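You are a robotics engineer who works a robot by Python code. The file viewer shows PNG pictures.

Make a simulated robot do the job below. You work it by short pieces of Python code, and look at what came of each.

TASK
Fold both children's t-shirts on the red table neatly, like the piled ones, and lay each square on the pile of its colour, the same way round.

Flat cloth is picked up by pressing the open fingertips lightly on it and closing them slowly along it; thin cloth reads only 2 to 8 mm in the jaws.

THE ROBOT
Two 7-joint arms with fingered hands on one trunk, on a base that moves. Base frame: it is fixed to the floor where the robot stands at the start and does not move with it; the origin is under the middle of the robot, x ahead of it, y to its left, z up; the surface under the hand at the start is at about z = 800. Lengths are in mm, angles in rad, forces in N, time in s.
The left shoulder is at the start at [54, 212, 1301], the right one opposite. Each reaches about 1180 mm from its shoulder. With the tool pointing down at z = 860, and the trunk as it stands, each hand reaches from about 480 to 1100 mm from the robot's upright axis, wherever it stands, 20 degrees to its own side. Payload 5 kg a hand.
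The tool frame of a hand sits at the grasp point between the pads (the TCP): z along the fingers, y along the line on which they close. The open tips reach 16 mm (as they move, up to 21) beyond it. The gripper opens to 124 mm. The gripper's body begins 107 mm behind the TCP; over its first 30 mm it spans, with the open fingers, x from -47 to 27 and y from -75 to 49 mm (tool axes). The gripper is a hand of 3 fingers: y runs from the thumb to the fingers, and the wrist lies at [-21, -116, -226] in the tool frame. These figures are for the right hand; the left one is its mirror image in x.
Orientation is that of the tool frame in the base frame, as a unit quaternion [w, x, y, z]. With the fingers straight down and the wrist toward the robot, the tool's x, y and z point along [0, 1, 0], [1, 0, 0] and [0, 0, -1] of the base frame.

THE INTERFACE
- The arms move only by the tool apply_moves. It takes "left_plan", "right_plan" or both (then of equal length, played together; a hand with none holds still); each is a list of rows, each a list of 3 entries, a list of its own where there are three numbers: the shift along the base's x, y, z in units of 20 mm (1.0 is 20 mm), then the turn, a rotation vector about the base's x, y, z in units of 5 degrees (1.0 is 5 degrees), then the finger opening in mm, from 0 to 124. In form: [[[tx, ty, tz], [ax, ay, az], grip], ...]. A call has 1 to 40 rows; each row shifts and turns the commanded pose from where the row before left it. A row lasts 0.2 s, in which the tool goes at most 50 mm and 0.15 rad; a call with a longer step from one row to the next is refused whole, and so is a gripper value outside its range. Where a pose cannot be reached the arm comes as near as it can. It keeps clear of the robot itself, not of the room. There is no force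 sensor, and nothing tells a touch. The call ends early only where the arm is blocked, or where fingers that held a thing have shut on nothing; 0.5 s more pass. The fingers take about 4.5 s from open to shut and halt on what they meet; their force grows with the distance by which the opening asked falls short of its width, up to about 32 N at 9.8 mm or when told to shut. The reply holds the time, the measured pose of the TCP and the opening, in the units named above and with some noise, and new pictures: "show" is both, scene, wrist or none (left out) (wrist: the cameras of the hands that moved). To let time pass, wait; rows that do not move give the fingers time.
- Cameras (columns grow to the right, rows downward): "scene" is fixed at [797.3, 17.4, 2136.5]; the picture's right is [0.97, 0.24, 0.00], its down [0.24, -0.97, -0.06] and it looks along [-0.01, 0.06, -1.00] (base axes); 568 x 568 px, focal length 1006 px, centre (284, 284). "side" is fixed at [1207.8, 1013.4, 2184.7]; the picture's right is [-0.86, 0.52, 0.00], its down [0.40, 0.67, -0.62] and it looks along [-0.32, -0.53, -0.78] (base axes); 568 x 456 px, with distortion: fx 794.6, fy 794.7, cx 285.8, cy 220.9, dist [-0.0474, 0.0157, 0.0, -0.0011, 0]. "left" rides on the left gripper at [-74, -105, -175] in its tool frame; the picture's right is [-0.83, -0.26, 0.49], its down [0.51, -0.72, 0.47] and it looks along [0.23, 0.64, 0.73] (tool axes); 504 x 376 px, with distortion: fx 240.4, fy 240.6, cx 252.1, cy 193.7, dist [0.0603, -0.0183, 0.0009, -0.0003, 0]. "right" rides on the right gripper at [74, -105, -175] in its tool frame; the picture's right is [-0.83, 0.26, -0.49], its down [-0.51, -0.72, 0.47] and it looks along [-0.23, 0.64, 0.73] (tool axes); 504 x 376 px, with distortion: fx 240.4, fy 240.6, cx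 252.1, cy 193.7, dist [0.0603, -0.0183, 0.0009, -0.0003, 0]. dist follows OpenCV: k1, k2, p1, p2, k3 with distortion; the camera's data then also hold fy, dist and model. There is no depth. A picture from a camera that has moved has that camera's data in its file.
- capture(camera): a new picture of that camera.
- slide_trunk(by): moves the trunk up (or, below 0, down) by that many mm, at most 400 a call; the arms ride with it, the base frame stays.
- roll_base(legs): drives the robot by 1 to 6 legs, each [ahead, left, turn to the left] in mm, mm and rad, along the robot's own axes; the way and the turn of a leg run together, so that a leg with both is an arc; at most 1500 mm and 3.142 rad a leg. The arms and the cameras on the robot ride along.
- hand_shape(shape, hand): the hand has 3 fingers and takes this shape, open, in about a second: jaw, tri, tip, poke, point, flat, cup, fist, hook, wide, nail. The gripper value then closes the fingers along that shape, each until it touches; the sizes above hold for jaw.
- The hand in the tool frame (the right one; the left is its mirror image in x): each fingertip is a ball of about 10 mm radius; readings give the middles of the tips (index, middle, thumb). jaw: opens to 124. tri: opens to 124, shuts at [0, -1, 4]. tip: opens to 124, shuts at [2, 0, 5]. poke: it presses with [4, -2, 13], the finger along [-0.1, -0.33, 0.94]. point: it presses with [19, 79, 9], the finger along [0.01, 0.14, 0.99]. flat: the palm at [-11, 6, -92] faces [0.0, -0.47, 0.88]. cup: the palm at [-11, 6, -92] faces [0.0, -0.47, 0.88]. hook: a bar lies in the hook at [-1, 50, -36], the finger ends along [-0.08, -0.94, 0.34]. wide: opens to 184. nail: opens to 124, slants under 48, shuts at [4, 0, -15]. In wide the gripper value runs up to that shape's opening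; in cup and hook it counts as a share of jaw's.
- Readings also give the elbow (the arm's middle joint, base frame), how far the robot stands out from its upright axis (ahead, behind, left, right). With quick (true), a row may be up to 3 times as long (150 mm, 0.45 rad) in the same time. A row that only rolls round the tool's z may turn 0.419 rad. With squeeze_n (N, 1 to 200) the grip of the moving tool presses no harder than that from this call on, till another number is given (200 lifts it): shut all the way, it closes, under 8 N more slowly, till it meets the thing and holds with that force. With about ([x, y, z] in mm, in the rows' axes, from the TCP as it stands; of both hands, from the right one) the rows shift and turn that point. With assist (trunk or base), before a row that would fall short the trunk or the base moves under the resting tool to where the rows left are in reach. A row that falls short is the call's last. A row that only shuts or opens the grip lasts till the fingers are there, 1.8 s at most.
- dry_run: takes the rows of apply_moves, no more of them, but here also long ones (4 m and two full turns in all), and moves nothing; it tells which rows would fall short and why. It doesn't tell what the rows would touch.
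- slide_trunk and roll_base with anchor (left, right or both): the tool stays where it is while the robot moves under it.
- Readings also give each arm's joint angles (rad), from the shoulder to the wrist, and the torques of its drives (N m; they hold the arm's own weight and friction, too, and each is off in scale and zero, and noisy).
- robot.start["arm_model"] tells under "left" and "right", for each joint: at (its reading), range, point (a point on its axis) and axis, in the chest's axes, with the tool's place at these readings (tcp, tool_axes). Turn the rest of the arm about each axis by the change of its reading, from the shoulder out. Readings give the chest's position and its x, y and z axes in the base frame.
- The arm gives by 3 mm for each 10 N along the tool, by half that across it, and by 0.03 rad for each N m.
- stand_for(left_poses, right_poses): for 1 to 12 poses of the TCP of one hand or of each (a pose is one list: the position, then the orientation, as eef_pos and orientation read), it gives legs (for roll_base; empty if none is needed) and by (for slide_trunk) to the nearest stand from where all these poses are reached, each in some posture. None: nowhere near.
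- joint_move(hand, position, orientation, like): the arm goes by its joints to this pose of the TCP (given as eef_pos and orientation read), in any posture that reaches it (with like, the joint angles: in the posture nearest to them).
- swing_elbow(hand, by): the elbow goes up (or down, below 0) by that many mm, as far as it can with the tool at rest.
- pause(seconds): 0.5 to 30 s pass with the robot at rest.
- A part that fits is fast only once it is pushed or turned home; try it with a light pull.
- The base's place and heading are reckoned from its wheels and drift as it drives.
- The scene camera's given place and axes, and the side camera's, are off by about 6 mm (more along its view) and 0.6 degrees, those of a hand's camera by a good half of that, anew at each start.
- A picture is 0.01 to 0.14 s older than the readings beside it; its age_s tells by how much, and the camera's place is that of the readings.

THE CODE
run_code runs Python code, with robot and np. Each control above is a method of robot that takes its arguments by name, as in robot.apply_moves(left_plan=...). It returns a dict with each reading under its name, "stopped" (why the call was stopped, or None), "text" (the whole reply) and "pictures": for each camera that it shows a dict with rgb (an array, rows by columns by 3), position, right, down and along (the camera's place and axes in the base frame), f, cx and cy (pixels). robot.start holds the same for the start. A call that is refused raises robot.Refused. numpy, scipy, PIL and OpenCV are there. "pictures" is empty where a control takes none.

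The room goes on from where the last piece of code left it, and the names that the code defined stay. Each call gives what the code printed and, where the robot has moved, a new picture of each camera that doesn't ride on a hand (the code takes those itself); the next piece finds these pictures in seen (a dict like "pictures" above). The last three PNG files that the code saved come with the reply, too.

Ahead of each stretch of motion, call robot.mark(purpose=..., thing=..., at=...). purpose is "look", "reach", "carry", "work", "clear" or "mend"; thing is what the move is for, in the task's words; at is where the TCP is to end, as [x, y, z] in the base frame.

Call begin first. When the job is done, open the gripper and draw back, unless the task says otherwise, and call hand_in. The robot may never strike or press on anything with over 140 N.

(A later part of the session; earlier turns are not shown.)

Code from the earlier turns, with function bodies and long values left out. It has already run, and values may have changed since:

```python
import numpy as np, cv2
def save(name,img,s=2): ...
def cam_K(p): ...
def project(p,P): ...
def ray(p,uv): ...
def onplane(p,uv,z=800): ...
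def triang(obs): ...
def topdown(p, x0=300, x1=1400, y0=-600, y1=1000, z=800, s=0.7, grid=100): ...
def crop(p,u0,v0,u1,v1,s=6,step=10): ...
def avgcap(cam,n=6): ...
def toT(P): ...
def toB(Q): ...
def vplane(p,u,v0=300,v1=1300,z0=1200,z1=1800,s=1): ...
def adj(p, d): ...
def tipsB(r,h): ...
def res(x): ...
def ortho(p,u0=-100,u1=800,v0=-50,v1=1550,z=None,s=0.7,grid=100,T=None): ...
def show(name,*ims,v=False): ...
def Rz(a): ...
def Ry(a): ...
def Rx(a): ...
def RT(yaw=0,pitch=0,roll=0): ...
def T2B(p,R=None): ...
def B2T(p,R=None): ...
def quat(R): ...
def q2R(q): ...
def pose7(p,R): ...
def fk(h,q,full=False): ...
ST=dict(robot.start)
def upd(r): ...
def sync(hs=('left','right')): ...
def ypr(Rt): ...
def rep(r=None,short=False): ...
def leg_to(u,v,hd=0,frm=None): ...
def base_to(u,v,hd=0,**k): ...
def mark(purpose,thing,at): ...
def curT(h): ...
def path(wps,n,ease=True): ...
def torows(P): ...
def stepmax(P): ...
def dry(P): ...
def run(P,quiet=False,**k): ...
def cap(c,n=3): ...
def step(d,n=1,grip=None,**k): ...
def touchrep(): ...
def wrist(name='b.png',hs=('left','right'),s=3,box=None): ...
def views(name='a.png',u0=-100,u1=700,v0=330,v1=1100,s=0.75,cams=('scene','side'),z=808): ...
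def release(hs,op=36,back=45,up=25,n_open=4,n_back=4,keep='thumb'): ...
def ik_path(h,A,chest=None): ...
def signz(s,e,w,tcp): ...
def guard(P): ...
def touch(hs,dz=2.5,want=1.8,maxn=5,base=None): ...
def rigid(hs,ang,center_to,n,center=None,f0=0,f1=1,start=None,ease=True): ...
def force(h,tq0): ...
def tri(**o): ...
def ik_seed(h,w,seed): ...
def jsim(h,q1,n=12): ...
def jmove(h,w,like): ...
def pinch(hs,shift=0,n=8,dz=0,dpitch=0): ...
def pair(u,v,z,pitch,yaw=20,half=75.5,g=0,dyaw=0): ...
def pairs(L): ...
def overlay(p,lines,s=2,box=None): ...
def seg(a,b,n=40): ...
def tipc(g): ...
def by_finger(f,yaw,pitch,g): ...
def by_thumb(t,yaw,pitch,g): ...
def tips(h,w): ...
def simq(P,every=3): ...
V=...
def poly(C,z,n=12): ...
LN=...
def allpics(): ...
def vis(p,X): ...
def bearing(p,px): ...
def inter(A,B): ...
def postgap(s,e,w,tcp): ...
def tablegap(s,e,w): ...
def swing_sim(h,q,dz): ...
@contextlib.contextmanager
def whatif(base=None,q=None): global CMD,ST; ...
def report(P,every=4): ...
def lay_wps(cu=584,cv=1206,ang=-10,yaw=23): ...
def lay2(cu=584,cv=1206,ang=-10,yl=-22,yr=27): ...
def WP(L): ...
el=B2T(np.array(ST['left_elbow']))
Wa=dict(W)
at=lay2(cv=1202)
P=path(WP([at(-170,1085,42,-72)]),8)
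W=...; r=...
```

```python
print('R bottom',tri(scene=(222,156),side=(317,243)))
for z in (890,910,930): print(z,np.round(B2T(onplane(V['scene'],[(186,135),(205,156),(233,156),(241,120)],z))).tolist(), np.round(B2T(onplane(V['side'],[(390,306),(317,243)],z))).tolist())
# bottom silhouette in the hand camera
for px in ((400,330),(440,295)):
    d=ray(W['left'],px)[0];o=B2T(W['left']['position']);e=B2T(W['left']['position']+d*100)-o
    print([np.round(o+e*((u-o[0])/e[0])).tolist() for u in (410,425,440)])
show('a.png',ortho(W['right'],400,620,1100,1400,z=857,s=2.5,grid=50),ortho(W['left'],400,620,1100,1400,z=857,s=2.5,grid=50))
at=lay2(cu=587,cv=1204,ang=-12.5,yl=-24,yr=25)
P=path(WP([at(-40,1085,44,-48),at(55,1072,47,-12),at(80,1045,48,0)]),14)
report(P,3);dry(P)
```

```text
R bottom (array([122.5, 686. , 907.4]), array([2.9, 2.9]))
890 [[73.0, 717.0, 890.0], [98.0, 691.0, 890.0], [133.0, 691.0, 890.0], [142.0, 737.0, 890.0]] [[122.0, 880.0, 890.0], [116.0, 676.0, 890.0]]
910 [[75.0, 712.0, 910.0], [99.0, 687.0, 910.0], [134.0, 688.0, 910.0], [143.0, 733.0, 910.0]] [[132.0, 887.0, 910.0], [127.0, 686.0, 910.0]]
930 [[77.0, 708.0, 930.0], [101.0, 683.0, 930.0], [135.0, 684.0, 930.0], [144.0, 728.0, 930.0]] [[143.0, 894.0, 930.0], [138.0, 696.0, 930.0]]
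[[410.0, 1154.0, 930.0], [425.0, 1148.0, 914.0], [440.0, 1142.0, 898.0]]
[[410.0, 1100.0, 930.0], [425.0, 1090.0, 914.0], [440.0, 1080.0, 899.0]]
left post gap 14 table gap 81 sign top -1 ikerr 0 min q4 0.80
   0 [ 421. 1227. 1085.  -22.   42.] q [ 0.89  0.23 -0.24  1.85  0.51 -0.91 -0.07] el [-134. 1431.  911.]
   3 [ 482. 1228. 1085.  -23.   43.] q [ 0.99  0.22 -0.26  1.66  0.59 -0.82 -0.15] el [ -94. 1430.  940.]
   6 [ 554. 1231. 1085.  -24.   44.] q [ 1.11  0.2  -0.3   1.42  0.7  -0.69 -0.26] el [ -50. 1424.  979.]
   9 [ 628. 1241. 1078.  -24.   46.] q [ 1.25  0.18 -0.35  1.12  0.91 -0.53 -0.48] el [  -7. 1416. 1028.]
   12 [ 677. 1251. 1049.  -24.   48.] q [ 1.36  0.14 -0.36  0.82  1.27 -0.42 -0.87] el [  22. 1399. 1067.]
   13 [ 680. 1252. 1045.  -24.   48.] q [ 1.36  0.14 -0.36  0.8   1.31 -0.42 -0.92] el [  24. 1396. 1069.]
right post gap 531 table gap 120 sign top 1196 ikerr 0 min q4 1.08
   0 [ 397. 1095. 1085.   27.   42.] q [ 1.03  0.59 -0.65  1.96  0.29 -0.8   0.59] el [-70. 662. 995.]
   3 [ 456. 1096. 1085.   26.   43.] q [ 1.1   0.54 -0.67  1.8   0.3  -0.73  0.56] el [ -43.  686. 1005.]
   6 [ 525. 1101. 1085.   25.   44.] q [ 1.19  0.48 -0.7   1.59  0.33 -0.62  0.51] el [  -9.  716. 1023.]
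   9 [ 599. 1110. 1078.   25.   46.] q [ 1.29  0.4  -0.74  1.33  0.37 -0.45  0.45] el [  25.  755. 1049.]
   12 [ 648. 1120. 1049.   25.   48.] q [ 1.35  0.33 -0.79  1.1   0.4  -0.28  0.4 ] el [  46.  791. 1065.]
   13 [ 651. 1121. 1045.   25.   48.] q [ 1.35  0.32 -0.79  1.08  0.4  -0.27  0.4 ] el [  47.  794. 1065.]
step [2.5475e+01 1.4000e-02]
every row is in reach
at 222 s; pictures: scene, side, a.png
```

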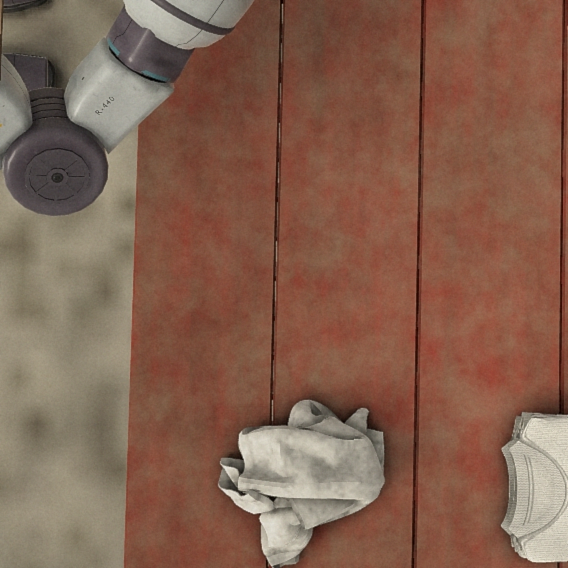

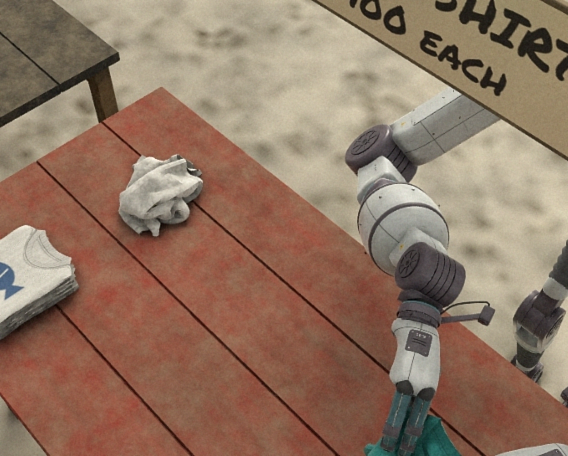

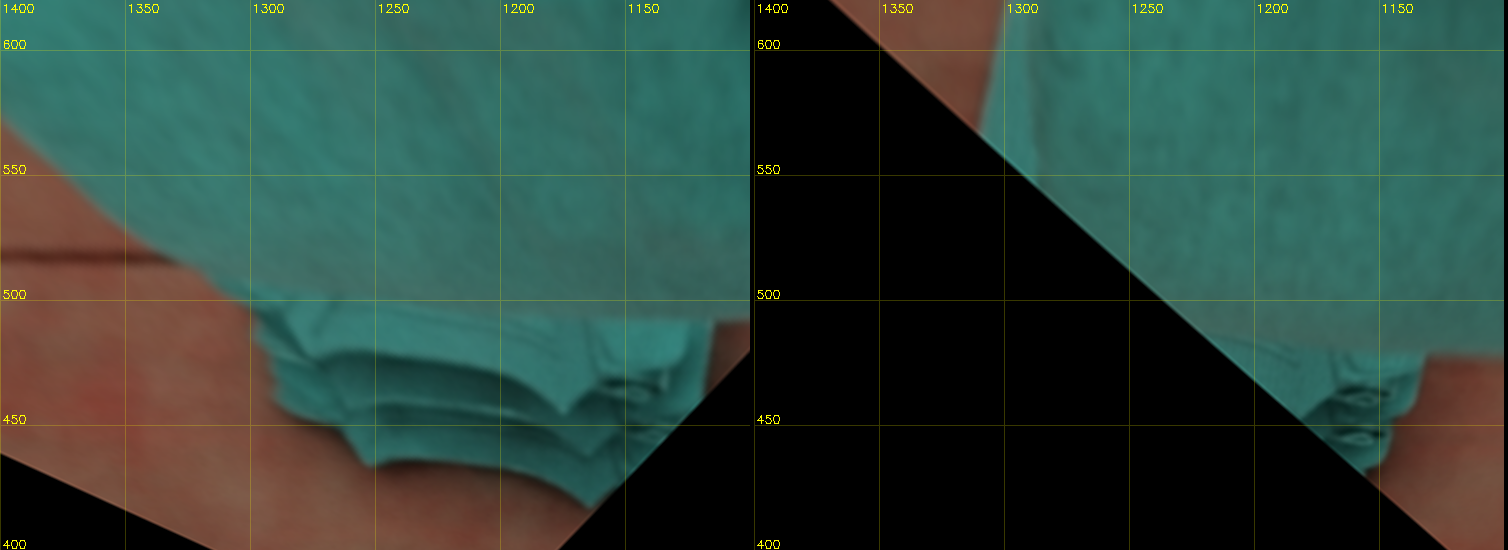

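```python
mark('carry','teal t-shirt',[665,1187,1040])
r=robot.swing_elbow(hand='left',by=-14);upd(r);rep(r)
at=lay2(cu=586,cv=1203,ang=-12.5,yl=-24,yr=25)
P=path(WP([at(-40,1083,44,-46),at(55,1066,47,-11),at(80,1040,48,0)]),14)
report(P,0)
o=ik_path('left',P['left']);gap=min(postgap(s,e,w,a[:3]) for (s,e,w,q,er),a in zip(o,P['left']))
if gap>35 and dry(P):
    r=run(P)
    W={h:cap(h) for h in ('left','right')}
    PILE=np.array([[728,1275],[687,1087],[475,1132],[517,1321]],float)
    LN=[(seg((u,700,802),(u,1480,802),60),(255,255,255)) for u in (568,760)]+[(poly(PILE,857),(255,0,255))]
    show('b.png',overlay(W['left'],LN,1.9),overlay(W['right'],LN,1.9))
```

```text
left [ 415.2 1227.3 1085.1] ypr [-22.2  42.1   0.2] err [-0.5  0.7  0.1] open 0.0 elbow [-138. 1388.  899.] q [ 0.86  0.13 -0.15  1.87  0.5  -0.96 -0.19]
right [ 392.4 1095.8 1085.7] ypr [27.3 42.1 -0.2] err [-0.   1.2  0.7] open 1.1 elbow [-72. 661. 995.] q [ 1.02  0.6  -0.65  1.97  0.29 -0.8   0.59]
base [-429.3 1099.8] 3.8 chest [-392. 1103. 1308.] t 222.7
left post gap 53 table gap 73 sign top -1 ikerr 0 min q4 0.80
right post gap 531 table gap 121 sign top 1195 ikerr 0 min q4 1.08
step [2.5223e+01 1.4000e-02]
every row is in reach
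left [ 678.7 1251.3 1040.3] ypr [-24.   47.9   0.2] err [0.1 0.2 0.3] open 0.0 elbow [  23. 1405. 1071.] q [ 1.36  0.16 -0.42  0.8   1.35 -0.38 -0.9 ]
right [ 649.  1120.7 1040. ] ypr [24.7 48.   0.1] err [-0.6  0.4  0. ] open 1.1 elbow [  45.  795. 1061.] q [ 1.34  0.32 -0.78  1.08  0.39 -0.26  0.4 ]
base [-429.3 1099.8] 3.8 chest [-393. 1102. 1308.] t 226.2
at 226 s; pictures: scene, side, b.png
```

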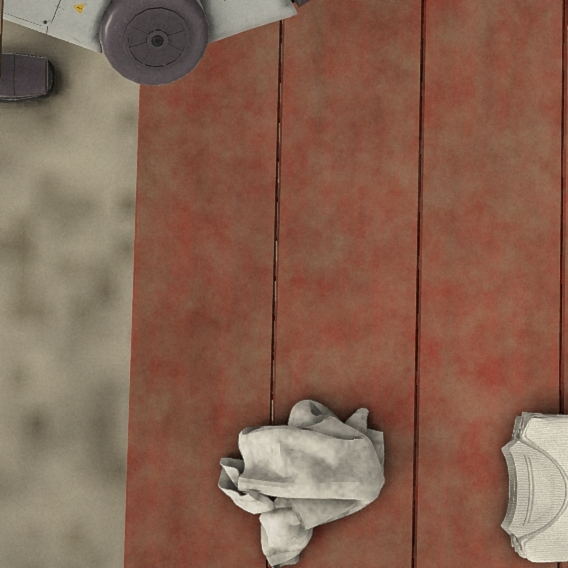

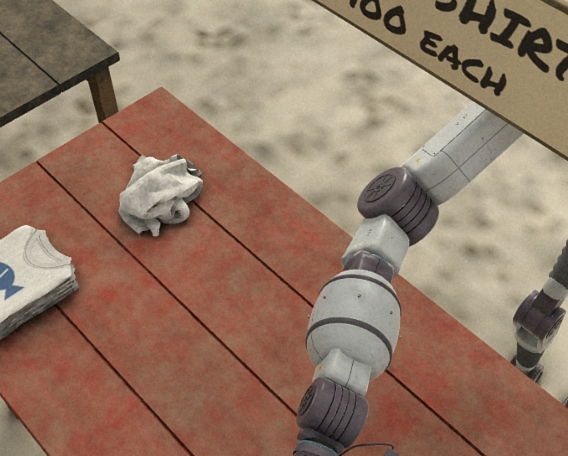

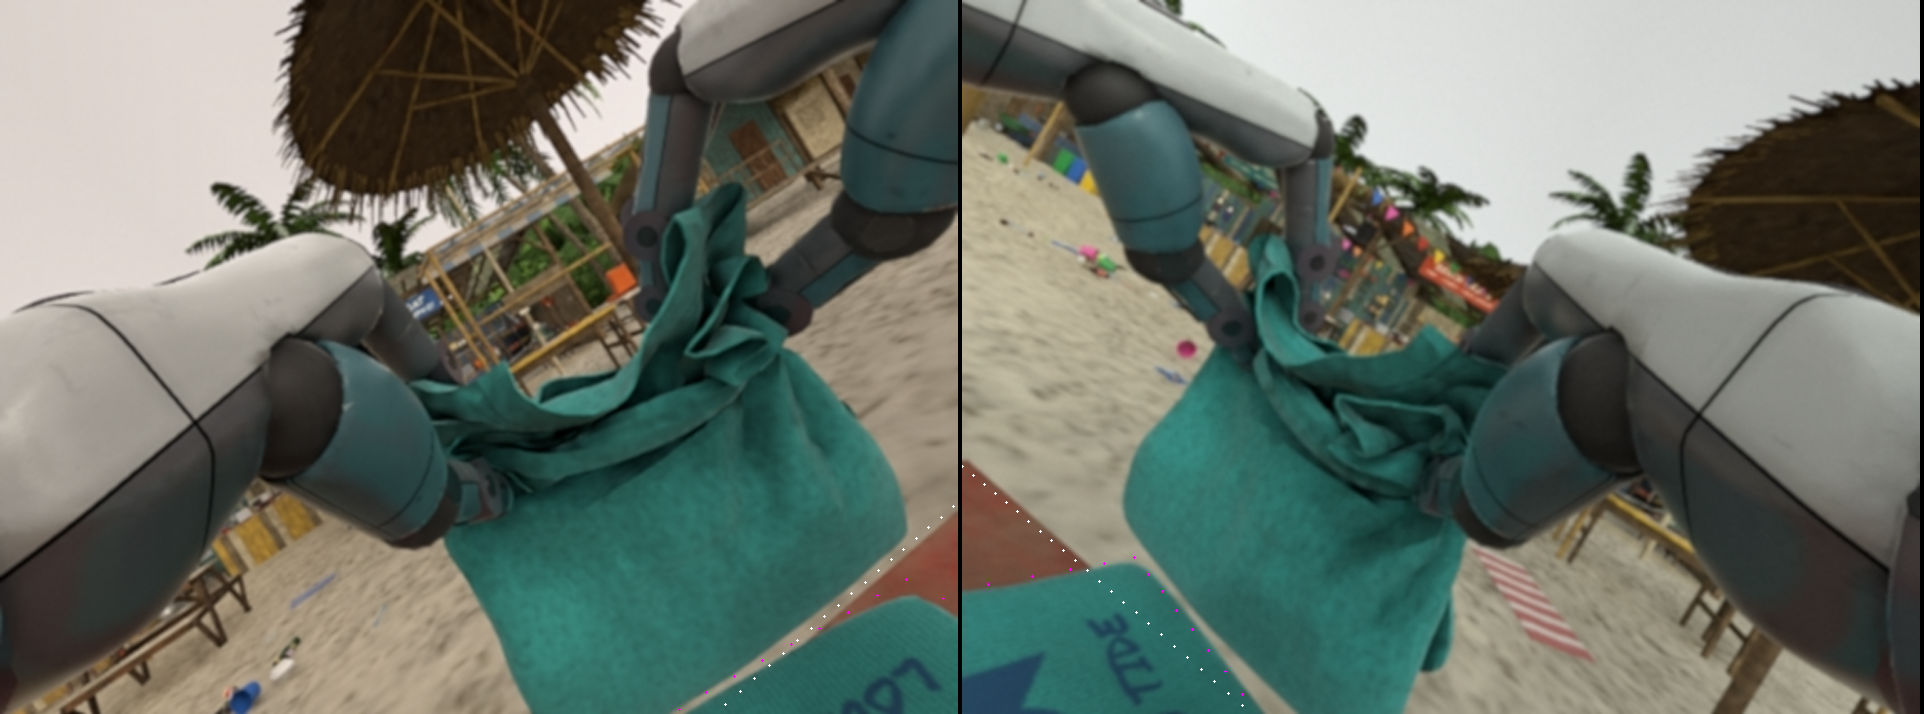

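```python
show('a.png',ortho(W['right'],560,800,1020,1380,z=855,s=2.5,grid=50),ortho(W['left'],560,800,1020,1380,z=855,s=2.5,grid=50))
for h in W: print(h,np.round(B2T(W[h]['position'])))
```

```text
left [ 466. 1265. 1077.]
right [ 436. 1103. 1081.]
at 226 s; pictures: a.png
```

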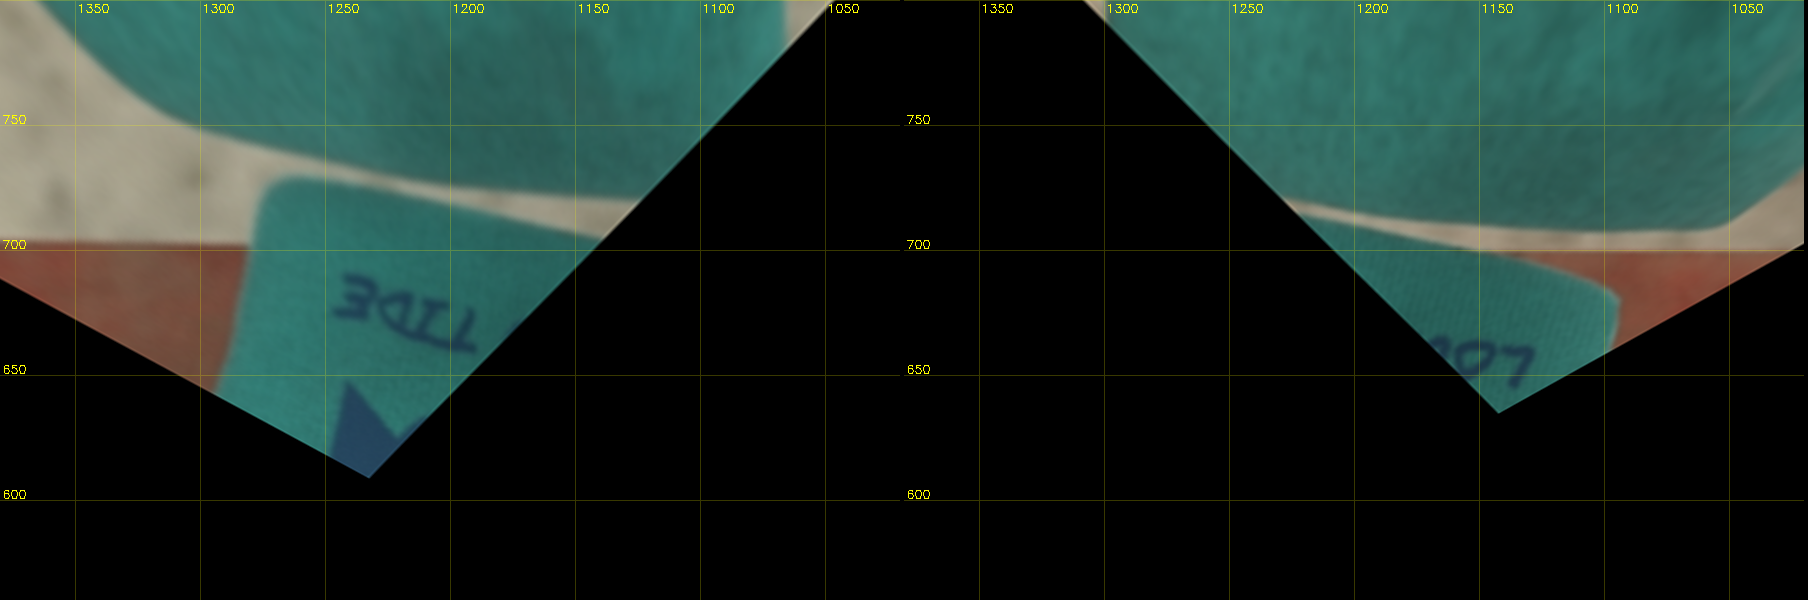

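```python
at=lay2(cu=586,cv=1204,ang=-12,yl=-26,yr=23)
P=path(WP([at(78,1015,48),at(40,993,49),at(2,957,51),at(-25,918,53),at(-43,882,54)]),16)
report(P,0)
if dry(P):
    mark('carry','teal t-shirt',[544,1213,882])
    r=run(P);touchrep()
    W={h:cap(h) for h in ('left','right')}
    show('b.png',overlay(W['left'],LN,1.9),overlay(W['right'],LN,1.9))
```

```text
left post gap 11 table gap 36 sign top -1 ikerr 0 min q4 0.74
right post gap 521 table gap 19 sign top 1191 ikerr 0 min q4 1.07
step [1.8135e+01 1.7000e-02]
every row is in reach
left [ 556.8 1279.1  883.6] ypr [-25.9  54.   -0. ] err [-1.1  0.6  1.6] open 0.0 elbow [-101. 1407.  928.] q [ 0.96  0.17 -0.19  1.07  1.72 -0.44 -1.46]
right [ 528.6 1147.8  885.3] ypr [23.2 54.4 -0.1] err [-1.4  0.4  3.3] open 1.1 elbow [-98. 853. 901.] q [ 0.87  0.15 -0.44  1.29 -0.04 -0.11  0.37]
base [-429.3 1099.8] 3.8 chest [-394. 1102. 1309.] t 230.6
l cmd z 882.0 err [-1.1  0.6  1.6] op 0.0 tips [[-7.4, 7.9, 6.1], [13.2, 5.6, 5.4], [-0.7, -14.0, 4.2]] tq [31.4  4.5  5.6 14.9  0.6  0.4  0. ]
r cmd z 882.0 err [-1.4  0.4  3.3] op 1.1 tips [[8.6, 12.6, 6.3], [-16.0, 9.2, 4.3], [-2.5, -9.4, 2.0]] tq [36.   2.8  5.7 19.4  0.   0.5  0.1]
at 231 s; pictures: scene, side, b.png
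```

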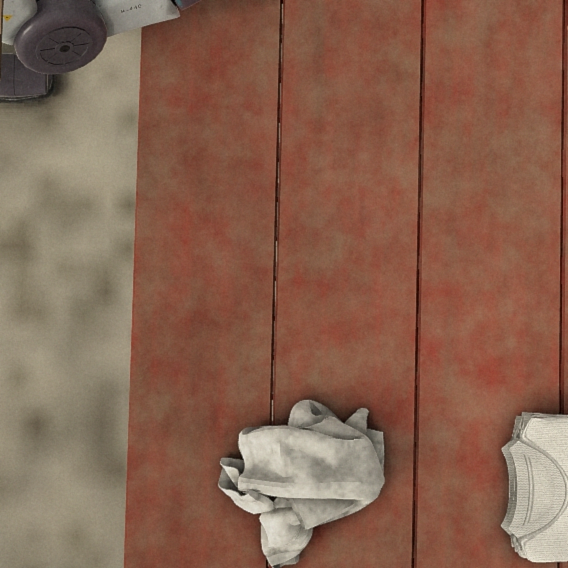

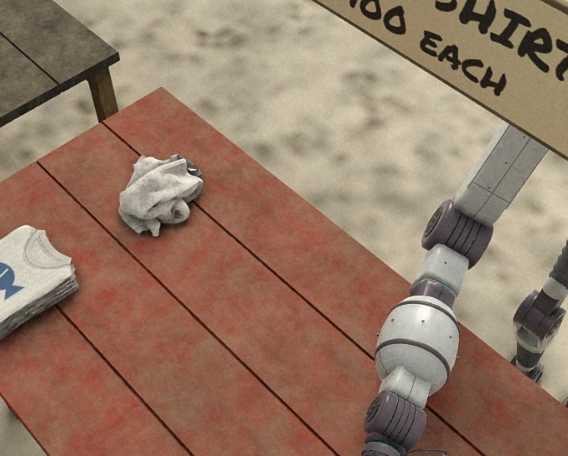

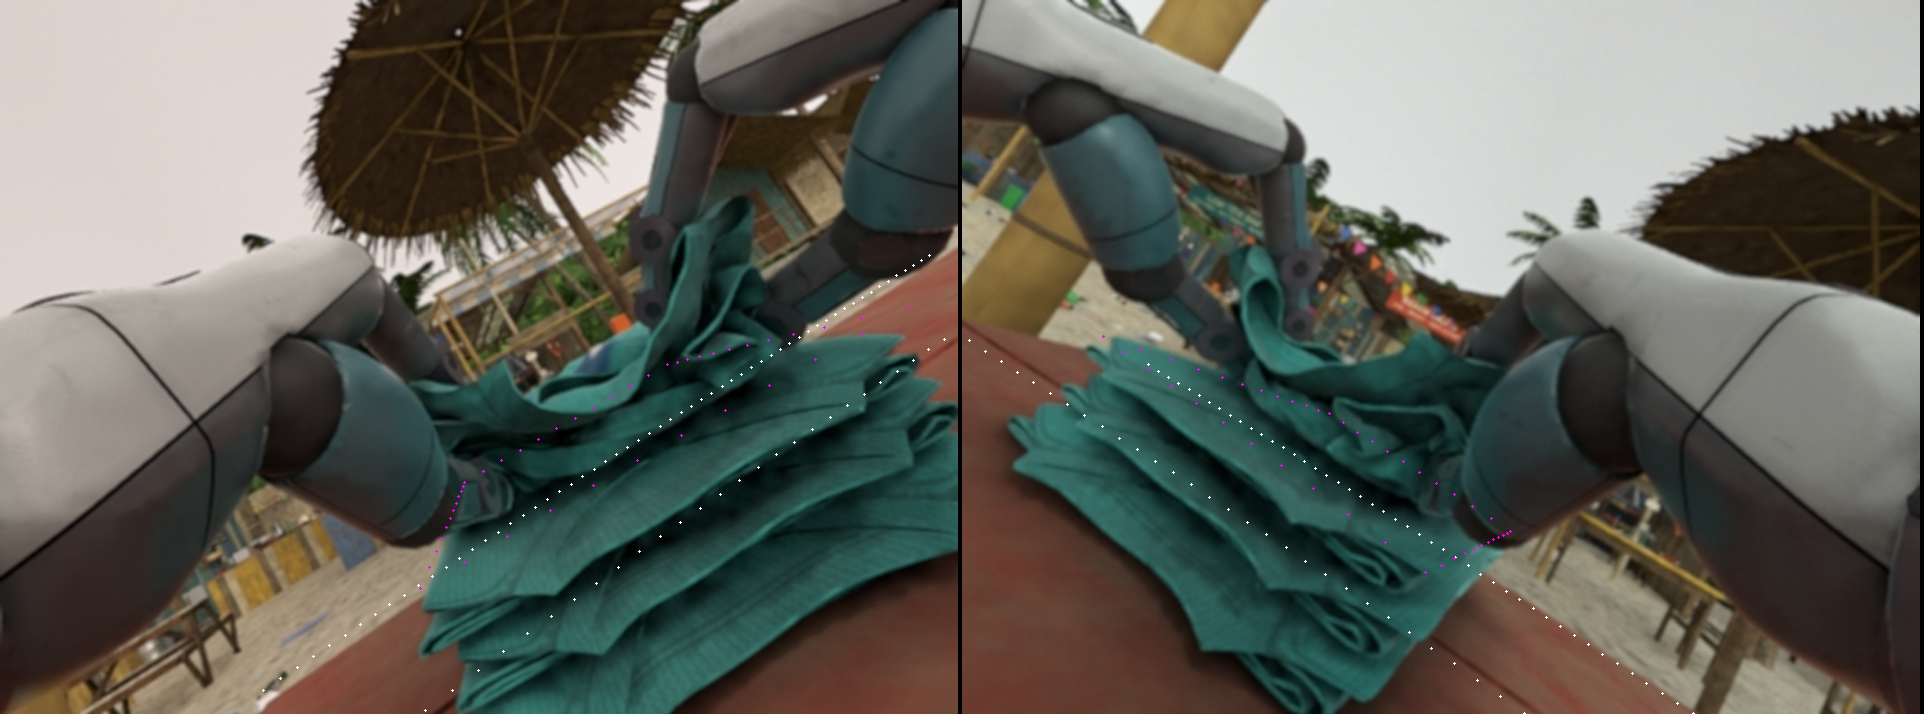

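```python
show('a.png',crop(W['left'],200,80,504,376,s=3),crop(W['right'],0,80,304,376,s=3))
print('pile tips',tri(left=(292.6,312),right=(92,205)),tri(left=(454,200),right=(172.6,275)))
print('pile corners',tri(left=(223,319),right=(80,178)),tri(left=(473,178),right=(233,294)))
print('my tips',tri(left=(267,193),right=(163,132)),tri(left=(392,104),right=(245,176)))
```

```text
pile tips (array([ 502.7, 1281.9,  841.6]), array([6.6, 6.6])) (array([ 461.7, 1177.2,  850.8]), array([0.1, 0.1]))
pile corners (array([ 524.8, 1323.3,  853.1]), array([4., 4.])) (array([ 477.2, 1140.3,  852.8]), array([3.5, 3.5]))
my tips (array([ 495.7, 1257.7,  919. ]), array([11.3, 11.3])) (array([ 465.3, 1170.5,  921.1]), array([5.4, 5.4]))
at 231 s; pictures: a.png
```

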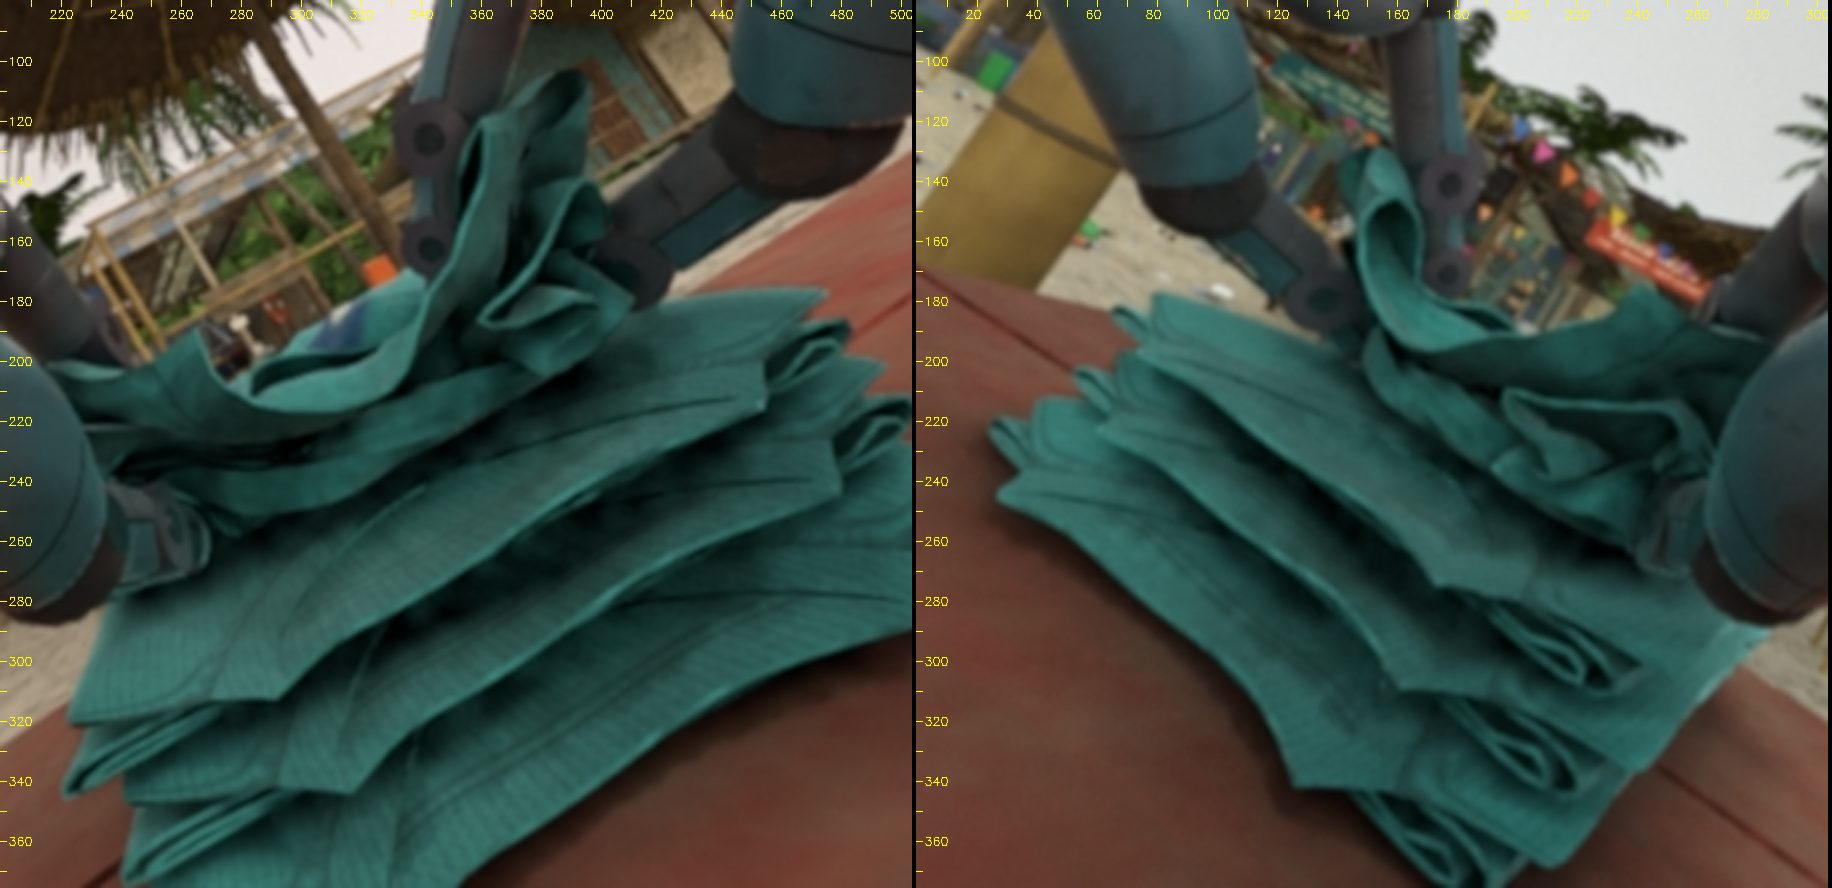

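```python
a=tri(left=(293,312),right=(73,195));b=tri(left=(454,215),right=(174,275));print('pile tips',a,b)
c=tri(left=(223,320),right=(80,178));d=tri(left=(474,177),right=(232,294));print('pile corners',c,d)
e=tri(left=(266,191),right=(154,147));f=tri(left=(361,118),right=(241,176));print('my tips',e,f)
ax=np.array([np.cos(np.radians(-12)),np.sin(np.radians(-12))]);lt=np.array([-ax[1],ax[0]])
for n,x in (('ptipL',a),('ptipR',b),('pcL',c),('pcR',d),('mL',e),('mR',f)):
    q=x[0][:2]-np.array([586,1204]);print(n,'s %.0f t %.0f z %.0f'%(q@ax,q@lt,x[0][2]))
```

```text
pile tips (array([ 483.2, 1284.3,  847.6]), array([5., 5.])) (array([ 466.9, 1178.5,  845.7]), array([3.6, 3.6]))
pile corners (array([ 525. , 1323.6,  852.8]), array([4.3, 4.3])) (array([ 475.8, 1140.8,  853.1]), array([3.2, 3.2]))
my tips (array([ 498.1, 1258.2,  912.6]), array([3.2, 3.2])) (array([ 484.3, 1177.5,  924. ]), array([3.9, 3.9]))
ptipL s -117 t 57 z 848
ptipR s -111 t -50 z 846
pcL s -85 t 104 z 853
pcR s -95 t -85 z 853
mL s -97 t 35 z 913
mR s -94 t -47 z 924
at 231 s; pictures: none, as the robot has not moved
```

```python
at=lay2(cu=586,cv=1204,ang=-12,yl=-26,yr=23)
P1=path(WP([at(-47,884,54,8,half=68)]),3)
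P={}
for h,s in (('left',1),('right',-1)):
    c=P1[h][-1].copy();R_=RT(*c[3:6]);A=list(P1[h])
    for g in (8,15,21,27,33,38):
        e=c.copy();e[6]=g+4;e[:3]+=R_[:,1]*(g-3)/2;A.append(e)
    c=A[-1]
    for f in (0.12,0.3,0.55,0.8,1.0):
        e=c.copy();e[:2]+=(-ax*52+s*lt*36)*f;e[2]+=4*f;e[6]=42+10*f;A.append(e)
    P[h]=np.array(A)
report(P,0)
o=ik_path('left',P['left']);print(np.round(o[-1][1]))
print(tips('left',P['left'][-1]),tips('right',P['right'][-1]))
```

```text
left post gap -14 table gap 37 sign top -1 ikerr 0 min q4 1.06
right post gap 513 table gap 14 sign top 992 ikerr 0 min q4 1.28
[-137. 1456.  920.]
[[ 540.3 1311.1  928.6]
 [ 551.4 1333.   928.3]
 [ 504.8 1337.9  870.1]] [[ 498.2 1152.2  928.6]
 [ 508.1 1129.8  928.3]
 [ 461.3 1127.3  870.1]]
at 231 s; pictures: none, as the robot has not moved
```

```python
for i,f in enumerate((0.12,0.3,0.55,0.8,1.0)):
    P['left'][-5+i][3]+=13*f
    P['left'][-5+i][:2]-=lt*6*f
report(P,0)
o=ik_path('left',P['left']);print(np.round(o[-1][1]))
gap=min(postgap(s,e,w,a[:3]) for (s,e,w,q,er),a in zip(o,P['left']))
if gap>10 and dry(P):
    mark('clear','teal t-shirt',[500,1228,902])
    r=run(P);touchrep()
    W={h:cap(h) for h in ('left','right')}
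    show('b.png',crop(W['left'],200,80,504,376,s=3),crop(W['right'],0,80,304,376,s=3))
```

```text
left post gap 4 table gap 24 sign top -1 ikerr 0 min q4 1.06
right post gap 513 table gap 14 sign top 992 ikerr 0 min q4 1.28
[-159. 1420.  895.]
at 231 s; pictures: none, as the robot has not moved
```

```python
if dry(P):
    mark('clear','teal t-shirt',[500,1228,902])
    r=run(P);touchrep()
    W={h:cap(h) for h in ('left','right')}
    show('b.png',crop(W['left'],200,80,504,376,s=3),crop(W['right'],0,80,304,376,s=3))
```

```text
step [15.843  0.057]
every row is in reach
left [ 520.6 1323.8  903.1] ypr [-13.   54.1   0.1] err [ 0.2 -0.   0.9] open 51.5 elbow [-159. 1419.  893.] q [ 0.82  0.2  -0.18  1.35  1.03 -0.24 -0.76]
right [ 478.2 1135.   902.6] ypr [23.1 54.  -0.2] err [-0.4  0.3  0.4] open 52.2 elbow [-139.  826.  880.] q [ 0.77  0.2  -0.43  1.5  -0.03 -0.21  0.36]
base [-429.3 1099.8] 3.8 chest [-392. 1103. 1308.] t 237.9
l cmd z 902.2 err [ 0.2 -0.   0.9] op 51.5 tips [[-8.8, 34.6, 5.1], [16.4, 36.2, 4.5], [-0.3, -37.9, 2.1]] tq [28.6  4.4  6.3 17.9  0.6  1.9  0.3]
r cmd z 902.2 err [-0.4  0.3  0.4] op 52.2 tips [[8.4, 34.9, 5.1], [-15.7, 36.1, 5.0], [-0.2, -37.1, 4.1]] tq [36.7  2.7  6.9 23.6 -0.1  1.3  0.2]
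at 238 s; pictures: scene, side, b.png
```

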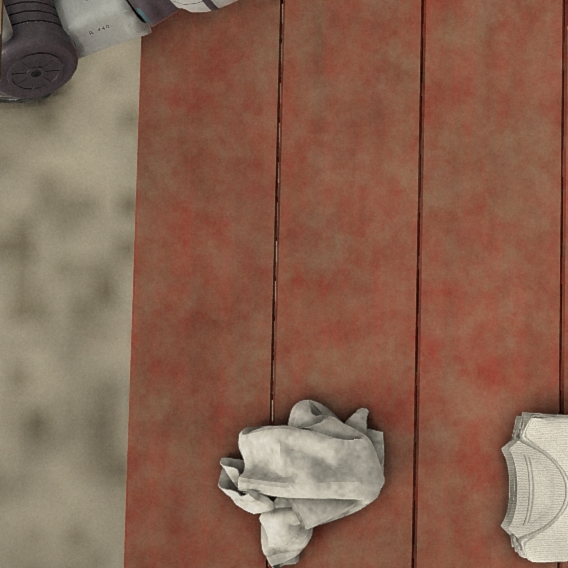

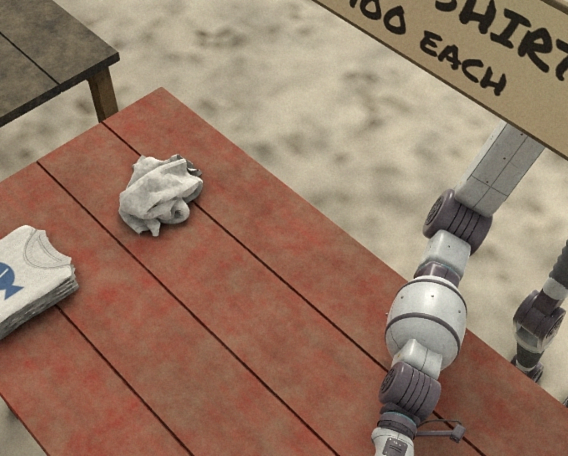

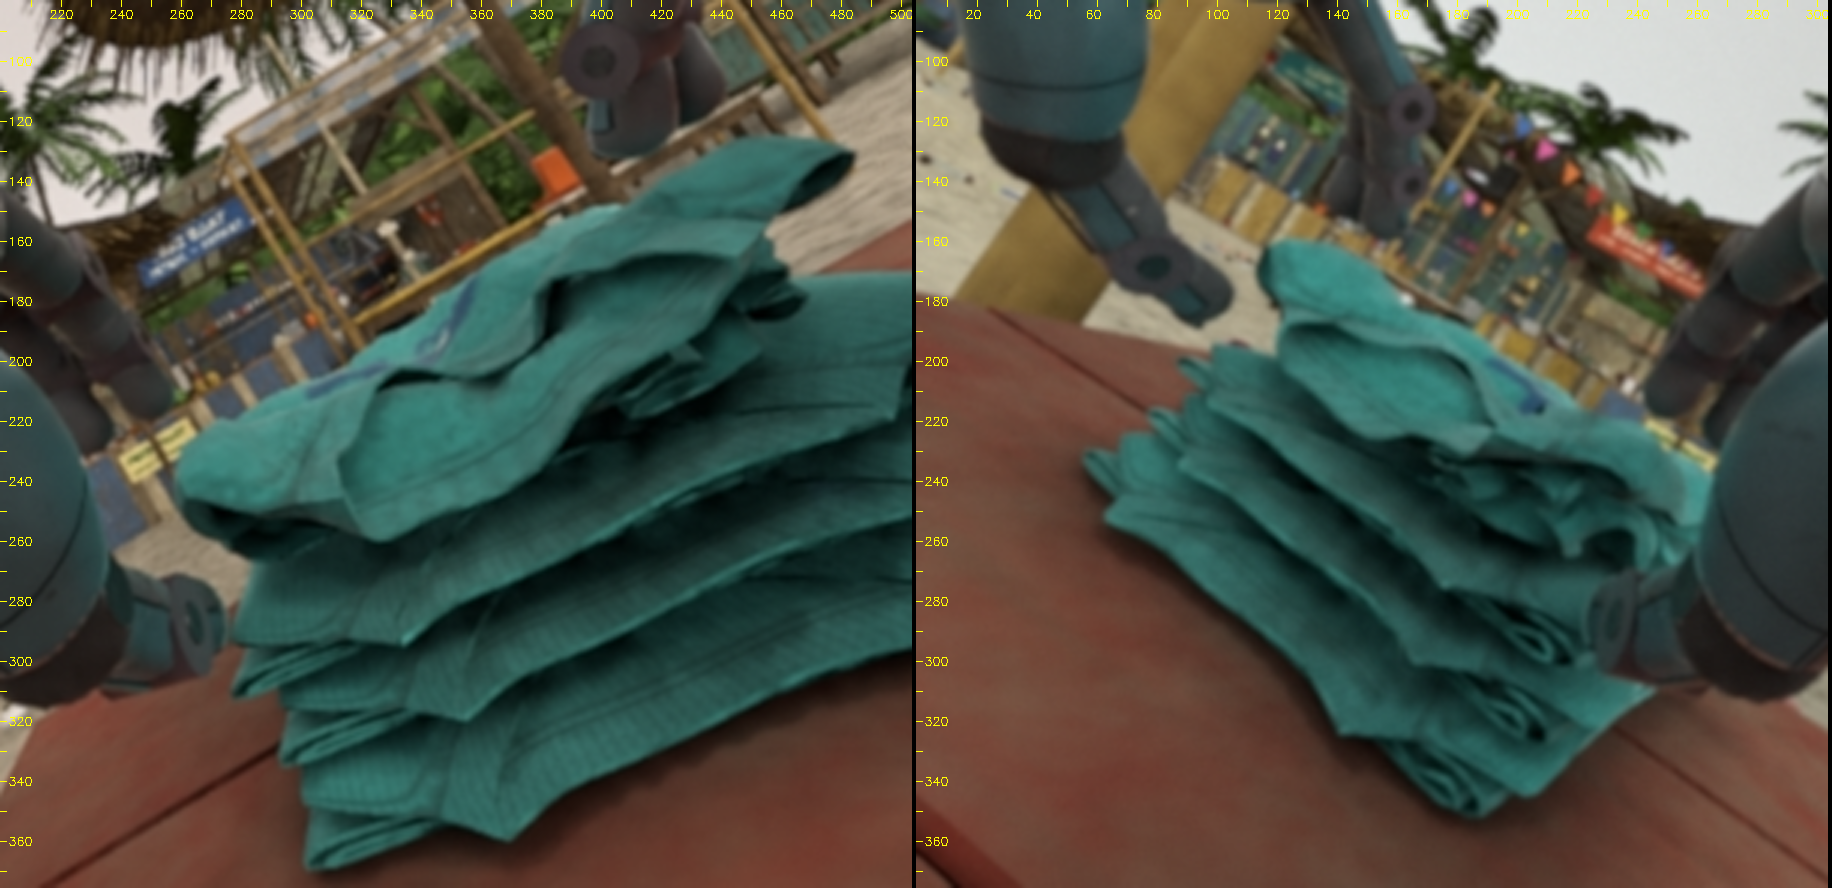

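```python
wp={'left':[[508,1328,950,-11,46,0,70],[500,1325,1020,-8,22,0,90]],'right':[[468,1122,950,21,46,0,70],[470,1105,1020,14,22,0,90]]}
P=path(wp,10)
report(P,3)
o=ik_path('left',P['left']);gap=min(postgap(s,e,w,a[:3]) for (s,e,w,q,er),a in zip(o,P['left']))
print(gap)
```

```text
left post gap 38 table gap 23 sign top -1 ikerr 0 min q4 1.36
   0 [ 519. 1324.  907.  -13.   53.] q [ 0.81  0.17 -0.14  1.36  0.96 -0.29 -0.73] el [-159. 1406.  889.]
   3 [ 506. 1328.  963.  -10.   43.] q [ 0.85 -0.01  0.08  1.53  0.48 -0.7  -0.49] el [-135. 1330.  894.]
   6 [ 501. 1327. 1006.   -9.   30.] q [ 0.97 -0.06  0.1   1.57  0.24 -1.04 -0.32] el [ -87. 1312.  927.]
   9 [ 500. 1325. 1020.   -8.   22.] q [ 1.05 -0.06  0.08  1.53  0.16 -1.21 -0.27] el [ -59. 1313.  952.]
   9 [ 500. 1325. 1020.   -8.   22.] q [ 1.05 -0.06  0.08  1.53  0.16 -1.21 -0.27] el [ -59. 1313.  952.]
right post gap 514 table gap 17 sign top 1085 ikerr 0 min q4 1.51
   0 [ 477. 1133.  907.   23.   53.] q [ 0.77  0.21 -0.43  1.51 -0.02 -0.24  0.36] el [-137.  823.  881.]
   3 [ 468. 1119.  963.   20.   43.] q [ 0.85  0.27 -0.47  1.67  0.07 -0.62  0.38] el [-106.  798.  905.]
   6 [ 469. 1108. 1006.   16.   30.] q [ 0.99  0.27 -0.48  1.7   0.16 -1.01  0.37] el [-54. 803. 942.]
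   9 [ 470. 1105. 1020.   14.   22.] q [ 1.07  0.24 -0.48  1.66  0.2  -1.2   0.38] el [-25. 816. 965.]
   9 [ 470. 1105. 1020.   14.   22.] q [ 1.07  0.24 -0.48  1.66  0.2  -1.2   0.38] el [-25. 816. 965.]
38.32078441403215
at 238 s; pictures: none, as the robot has not moved
```

```python
if dry(P):
    mark('clear','teal t-shirt',[485,1215,1020])
    r=run(P)
    W={h:cap(h) for h in ('left','right')}
    show('b.png',overlay(W['left'],LN,1.9),overlay(W['right'],LN,1.9))
    show('a.png',ortho(W['left'],420,780,1040,1380,z=880,s=2.5,grid=50),ortho(W['right'],420,780,1040,1380,z=880,s=2.5,grid=50))
```

```text
step [23.046  0.08 ]
every row is in reach
left [ 500.1 1324.9 1020.7] ypr [-7.9 22.2 -0.1] err [ 0.1 -0.1  0.7] open 89.4 elbow [ -67. 1444.  969.] q [ 1.07  0.24 -0.26  1.53  0.35 -1.13  0.08]
right [ 469.4 1105.7 1020.2] ypr [14.2 22.3  0. ] err [-0.6  0.7  0.2] open 90.2 elbow [-24. 811. 967.] q [ 1.08  0.26 -0.5   1.66  0.21 -1.19  0.39]
base [-429.3 1099.8] 3.8 chest [-392. 1102. 1308.] t 241.0
at 241 s; pictures: scene, side, b.png, a.png
```

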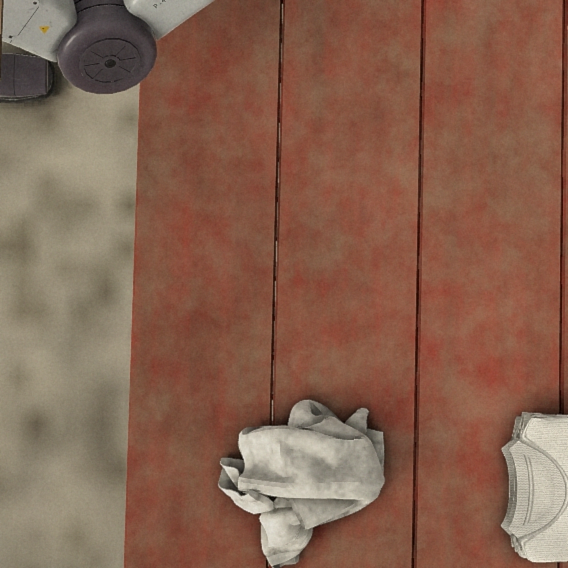

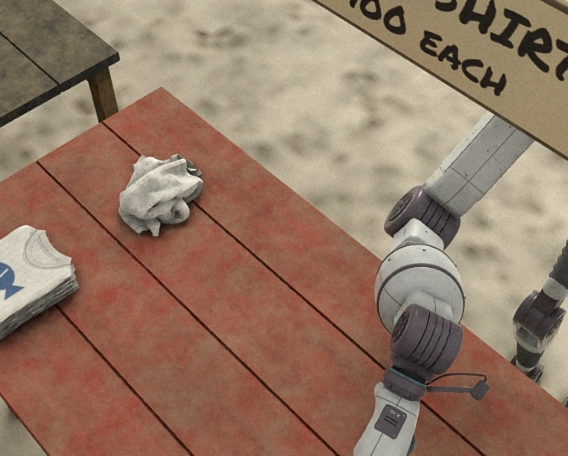

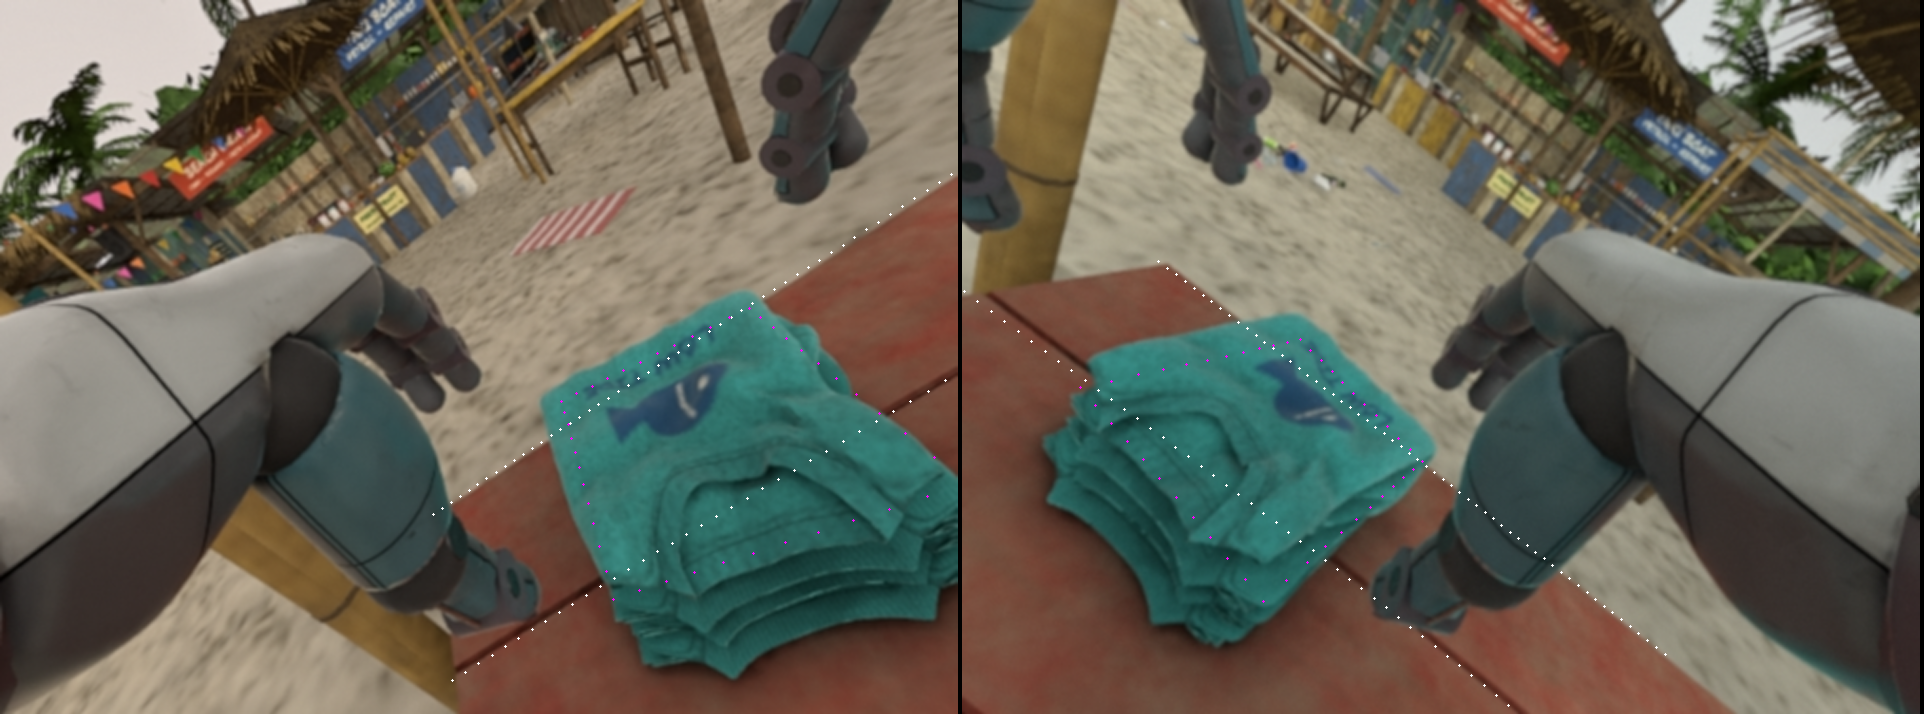

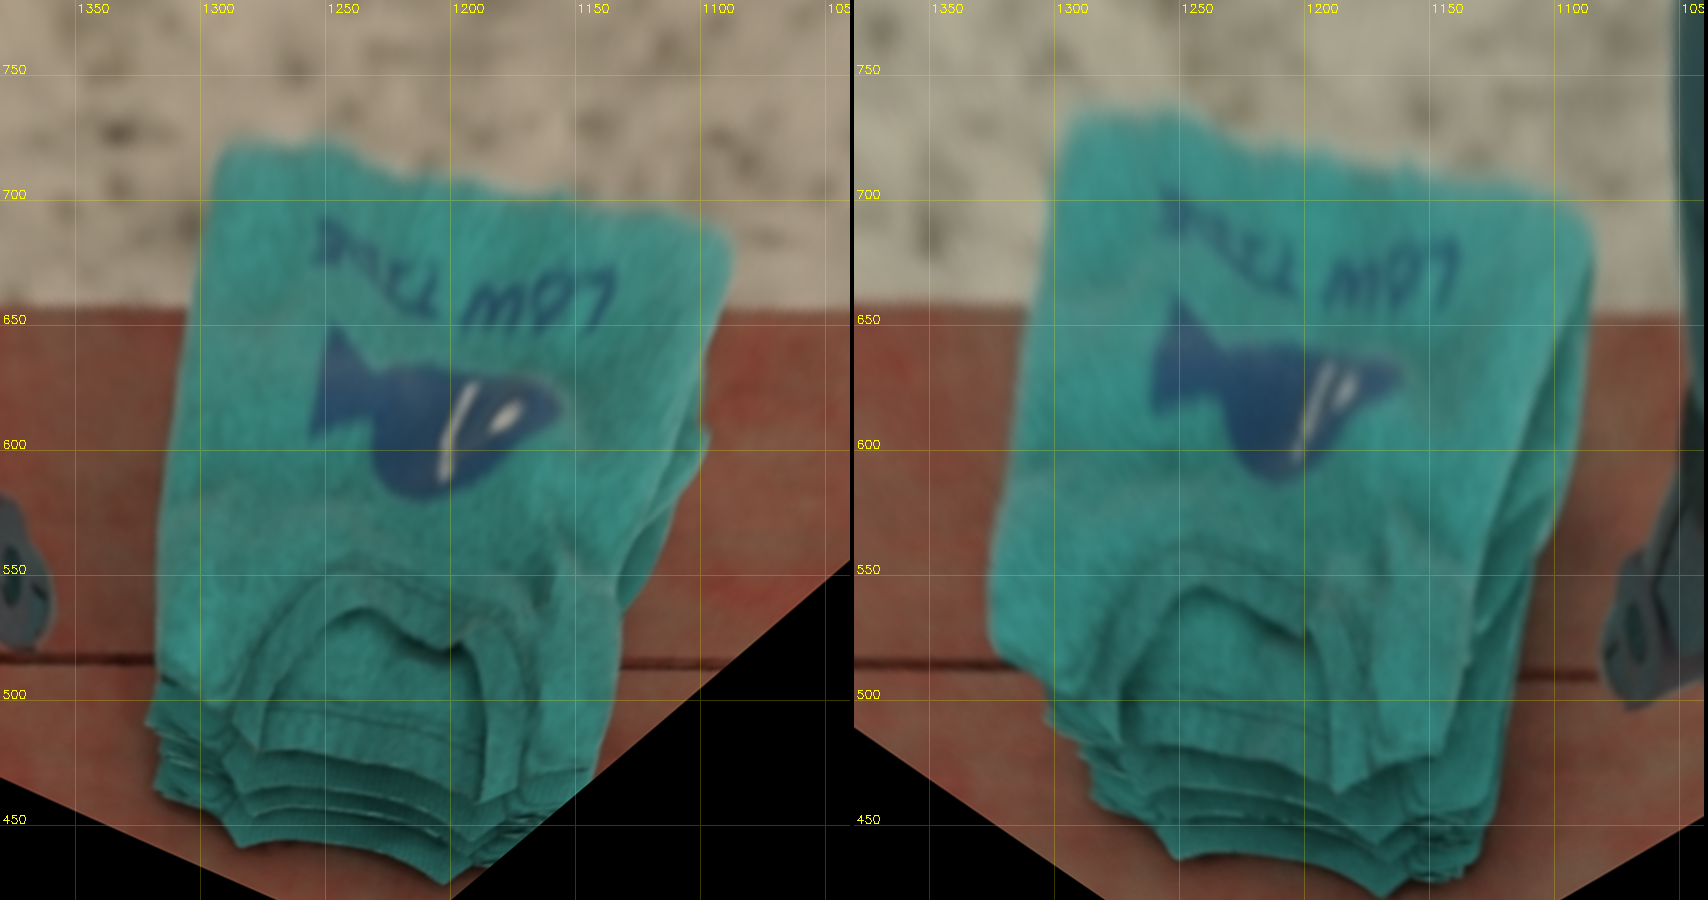

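```python
Wteal=dict(W)
V={c:cap(c,10) for c in ('scene','side')}
def enh(im,lo=70,hi=225):
    g=im.astype(float);return np.clip((g-lo)/(hi-lo)*255,0,255).astype(np.uint8)
show('a.png',enh(crop(V['scene'],205,388,400,568,s=5),50,215),enh(crop(V['side'],108,140,216,248,s=8.33),50,225))
```

```text
at 241 s; pictures: a.png
```

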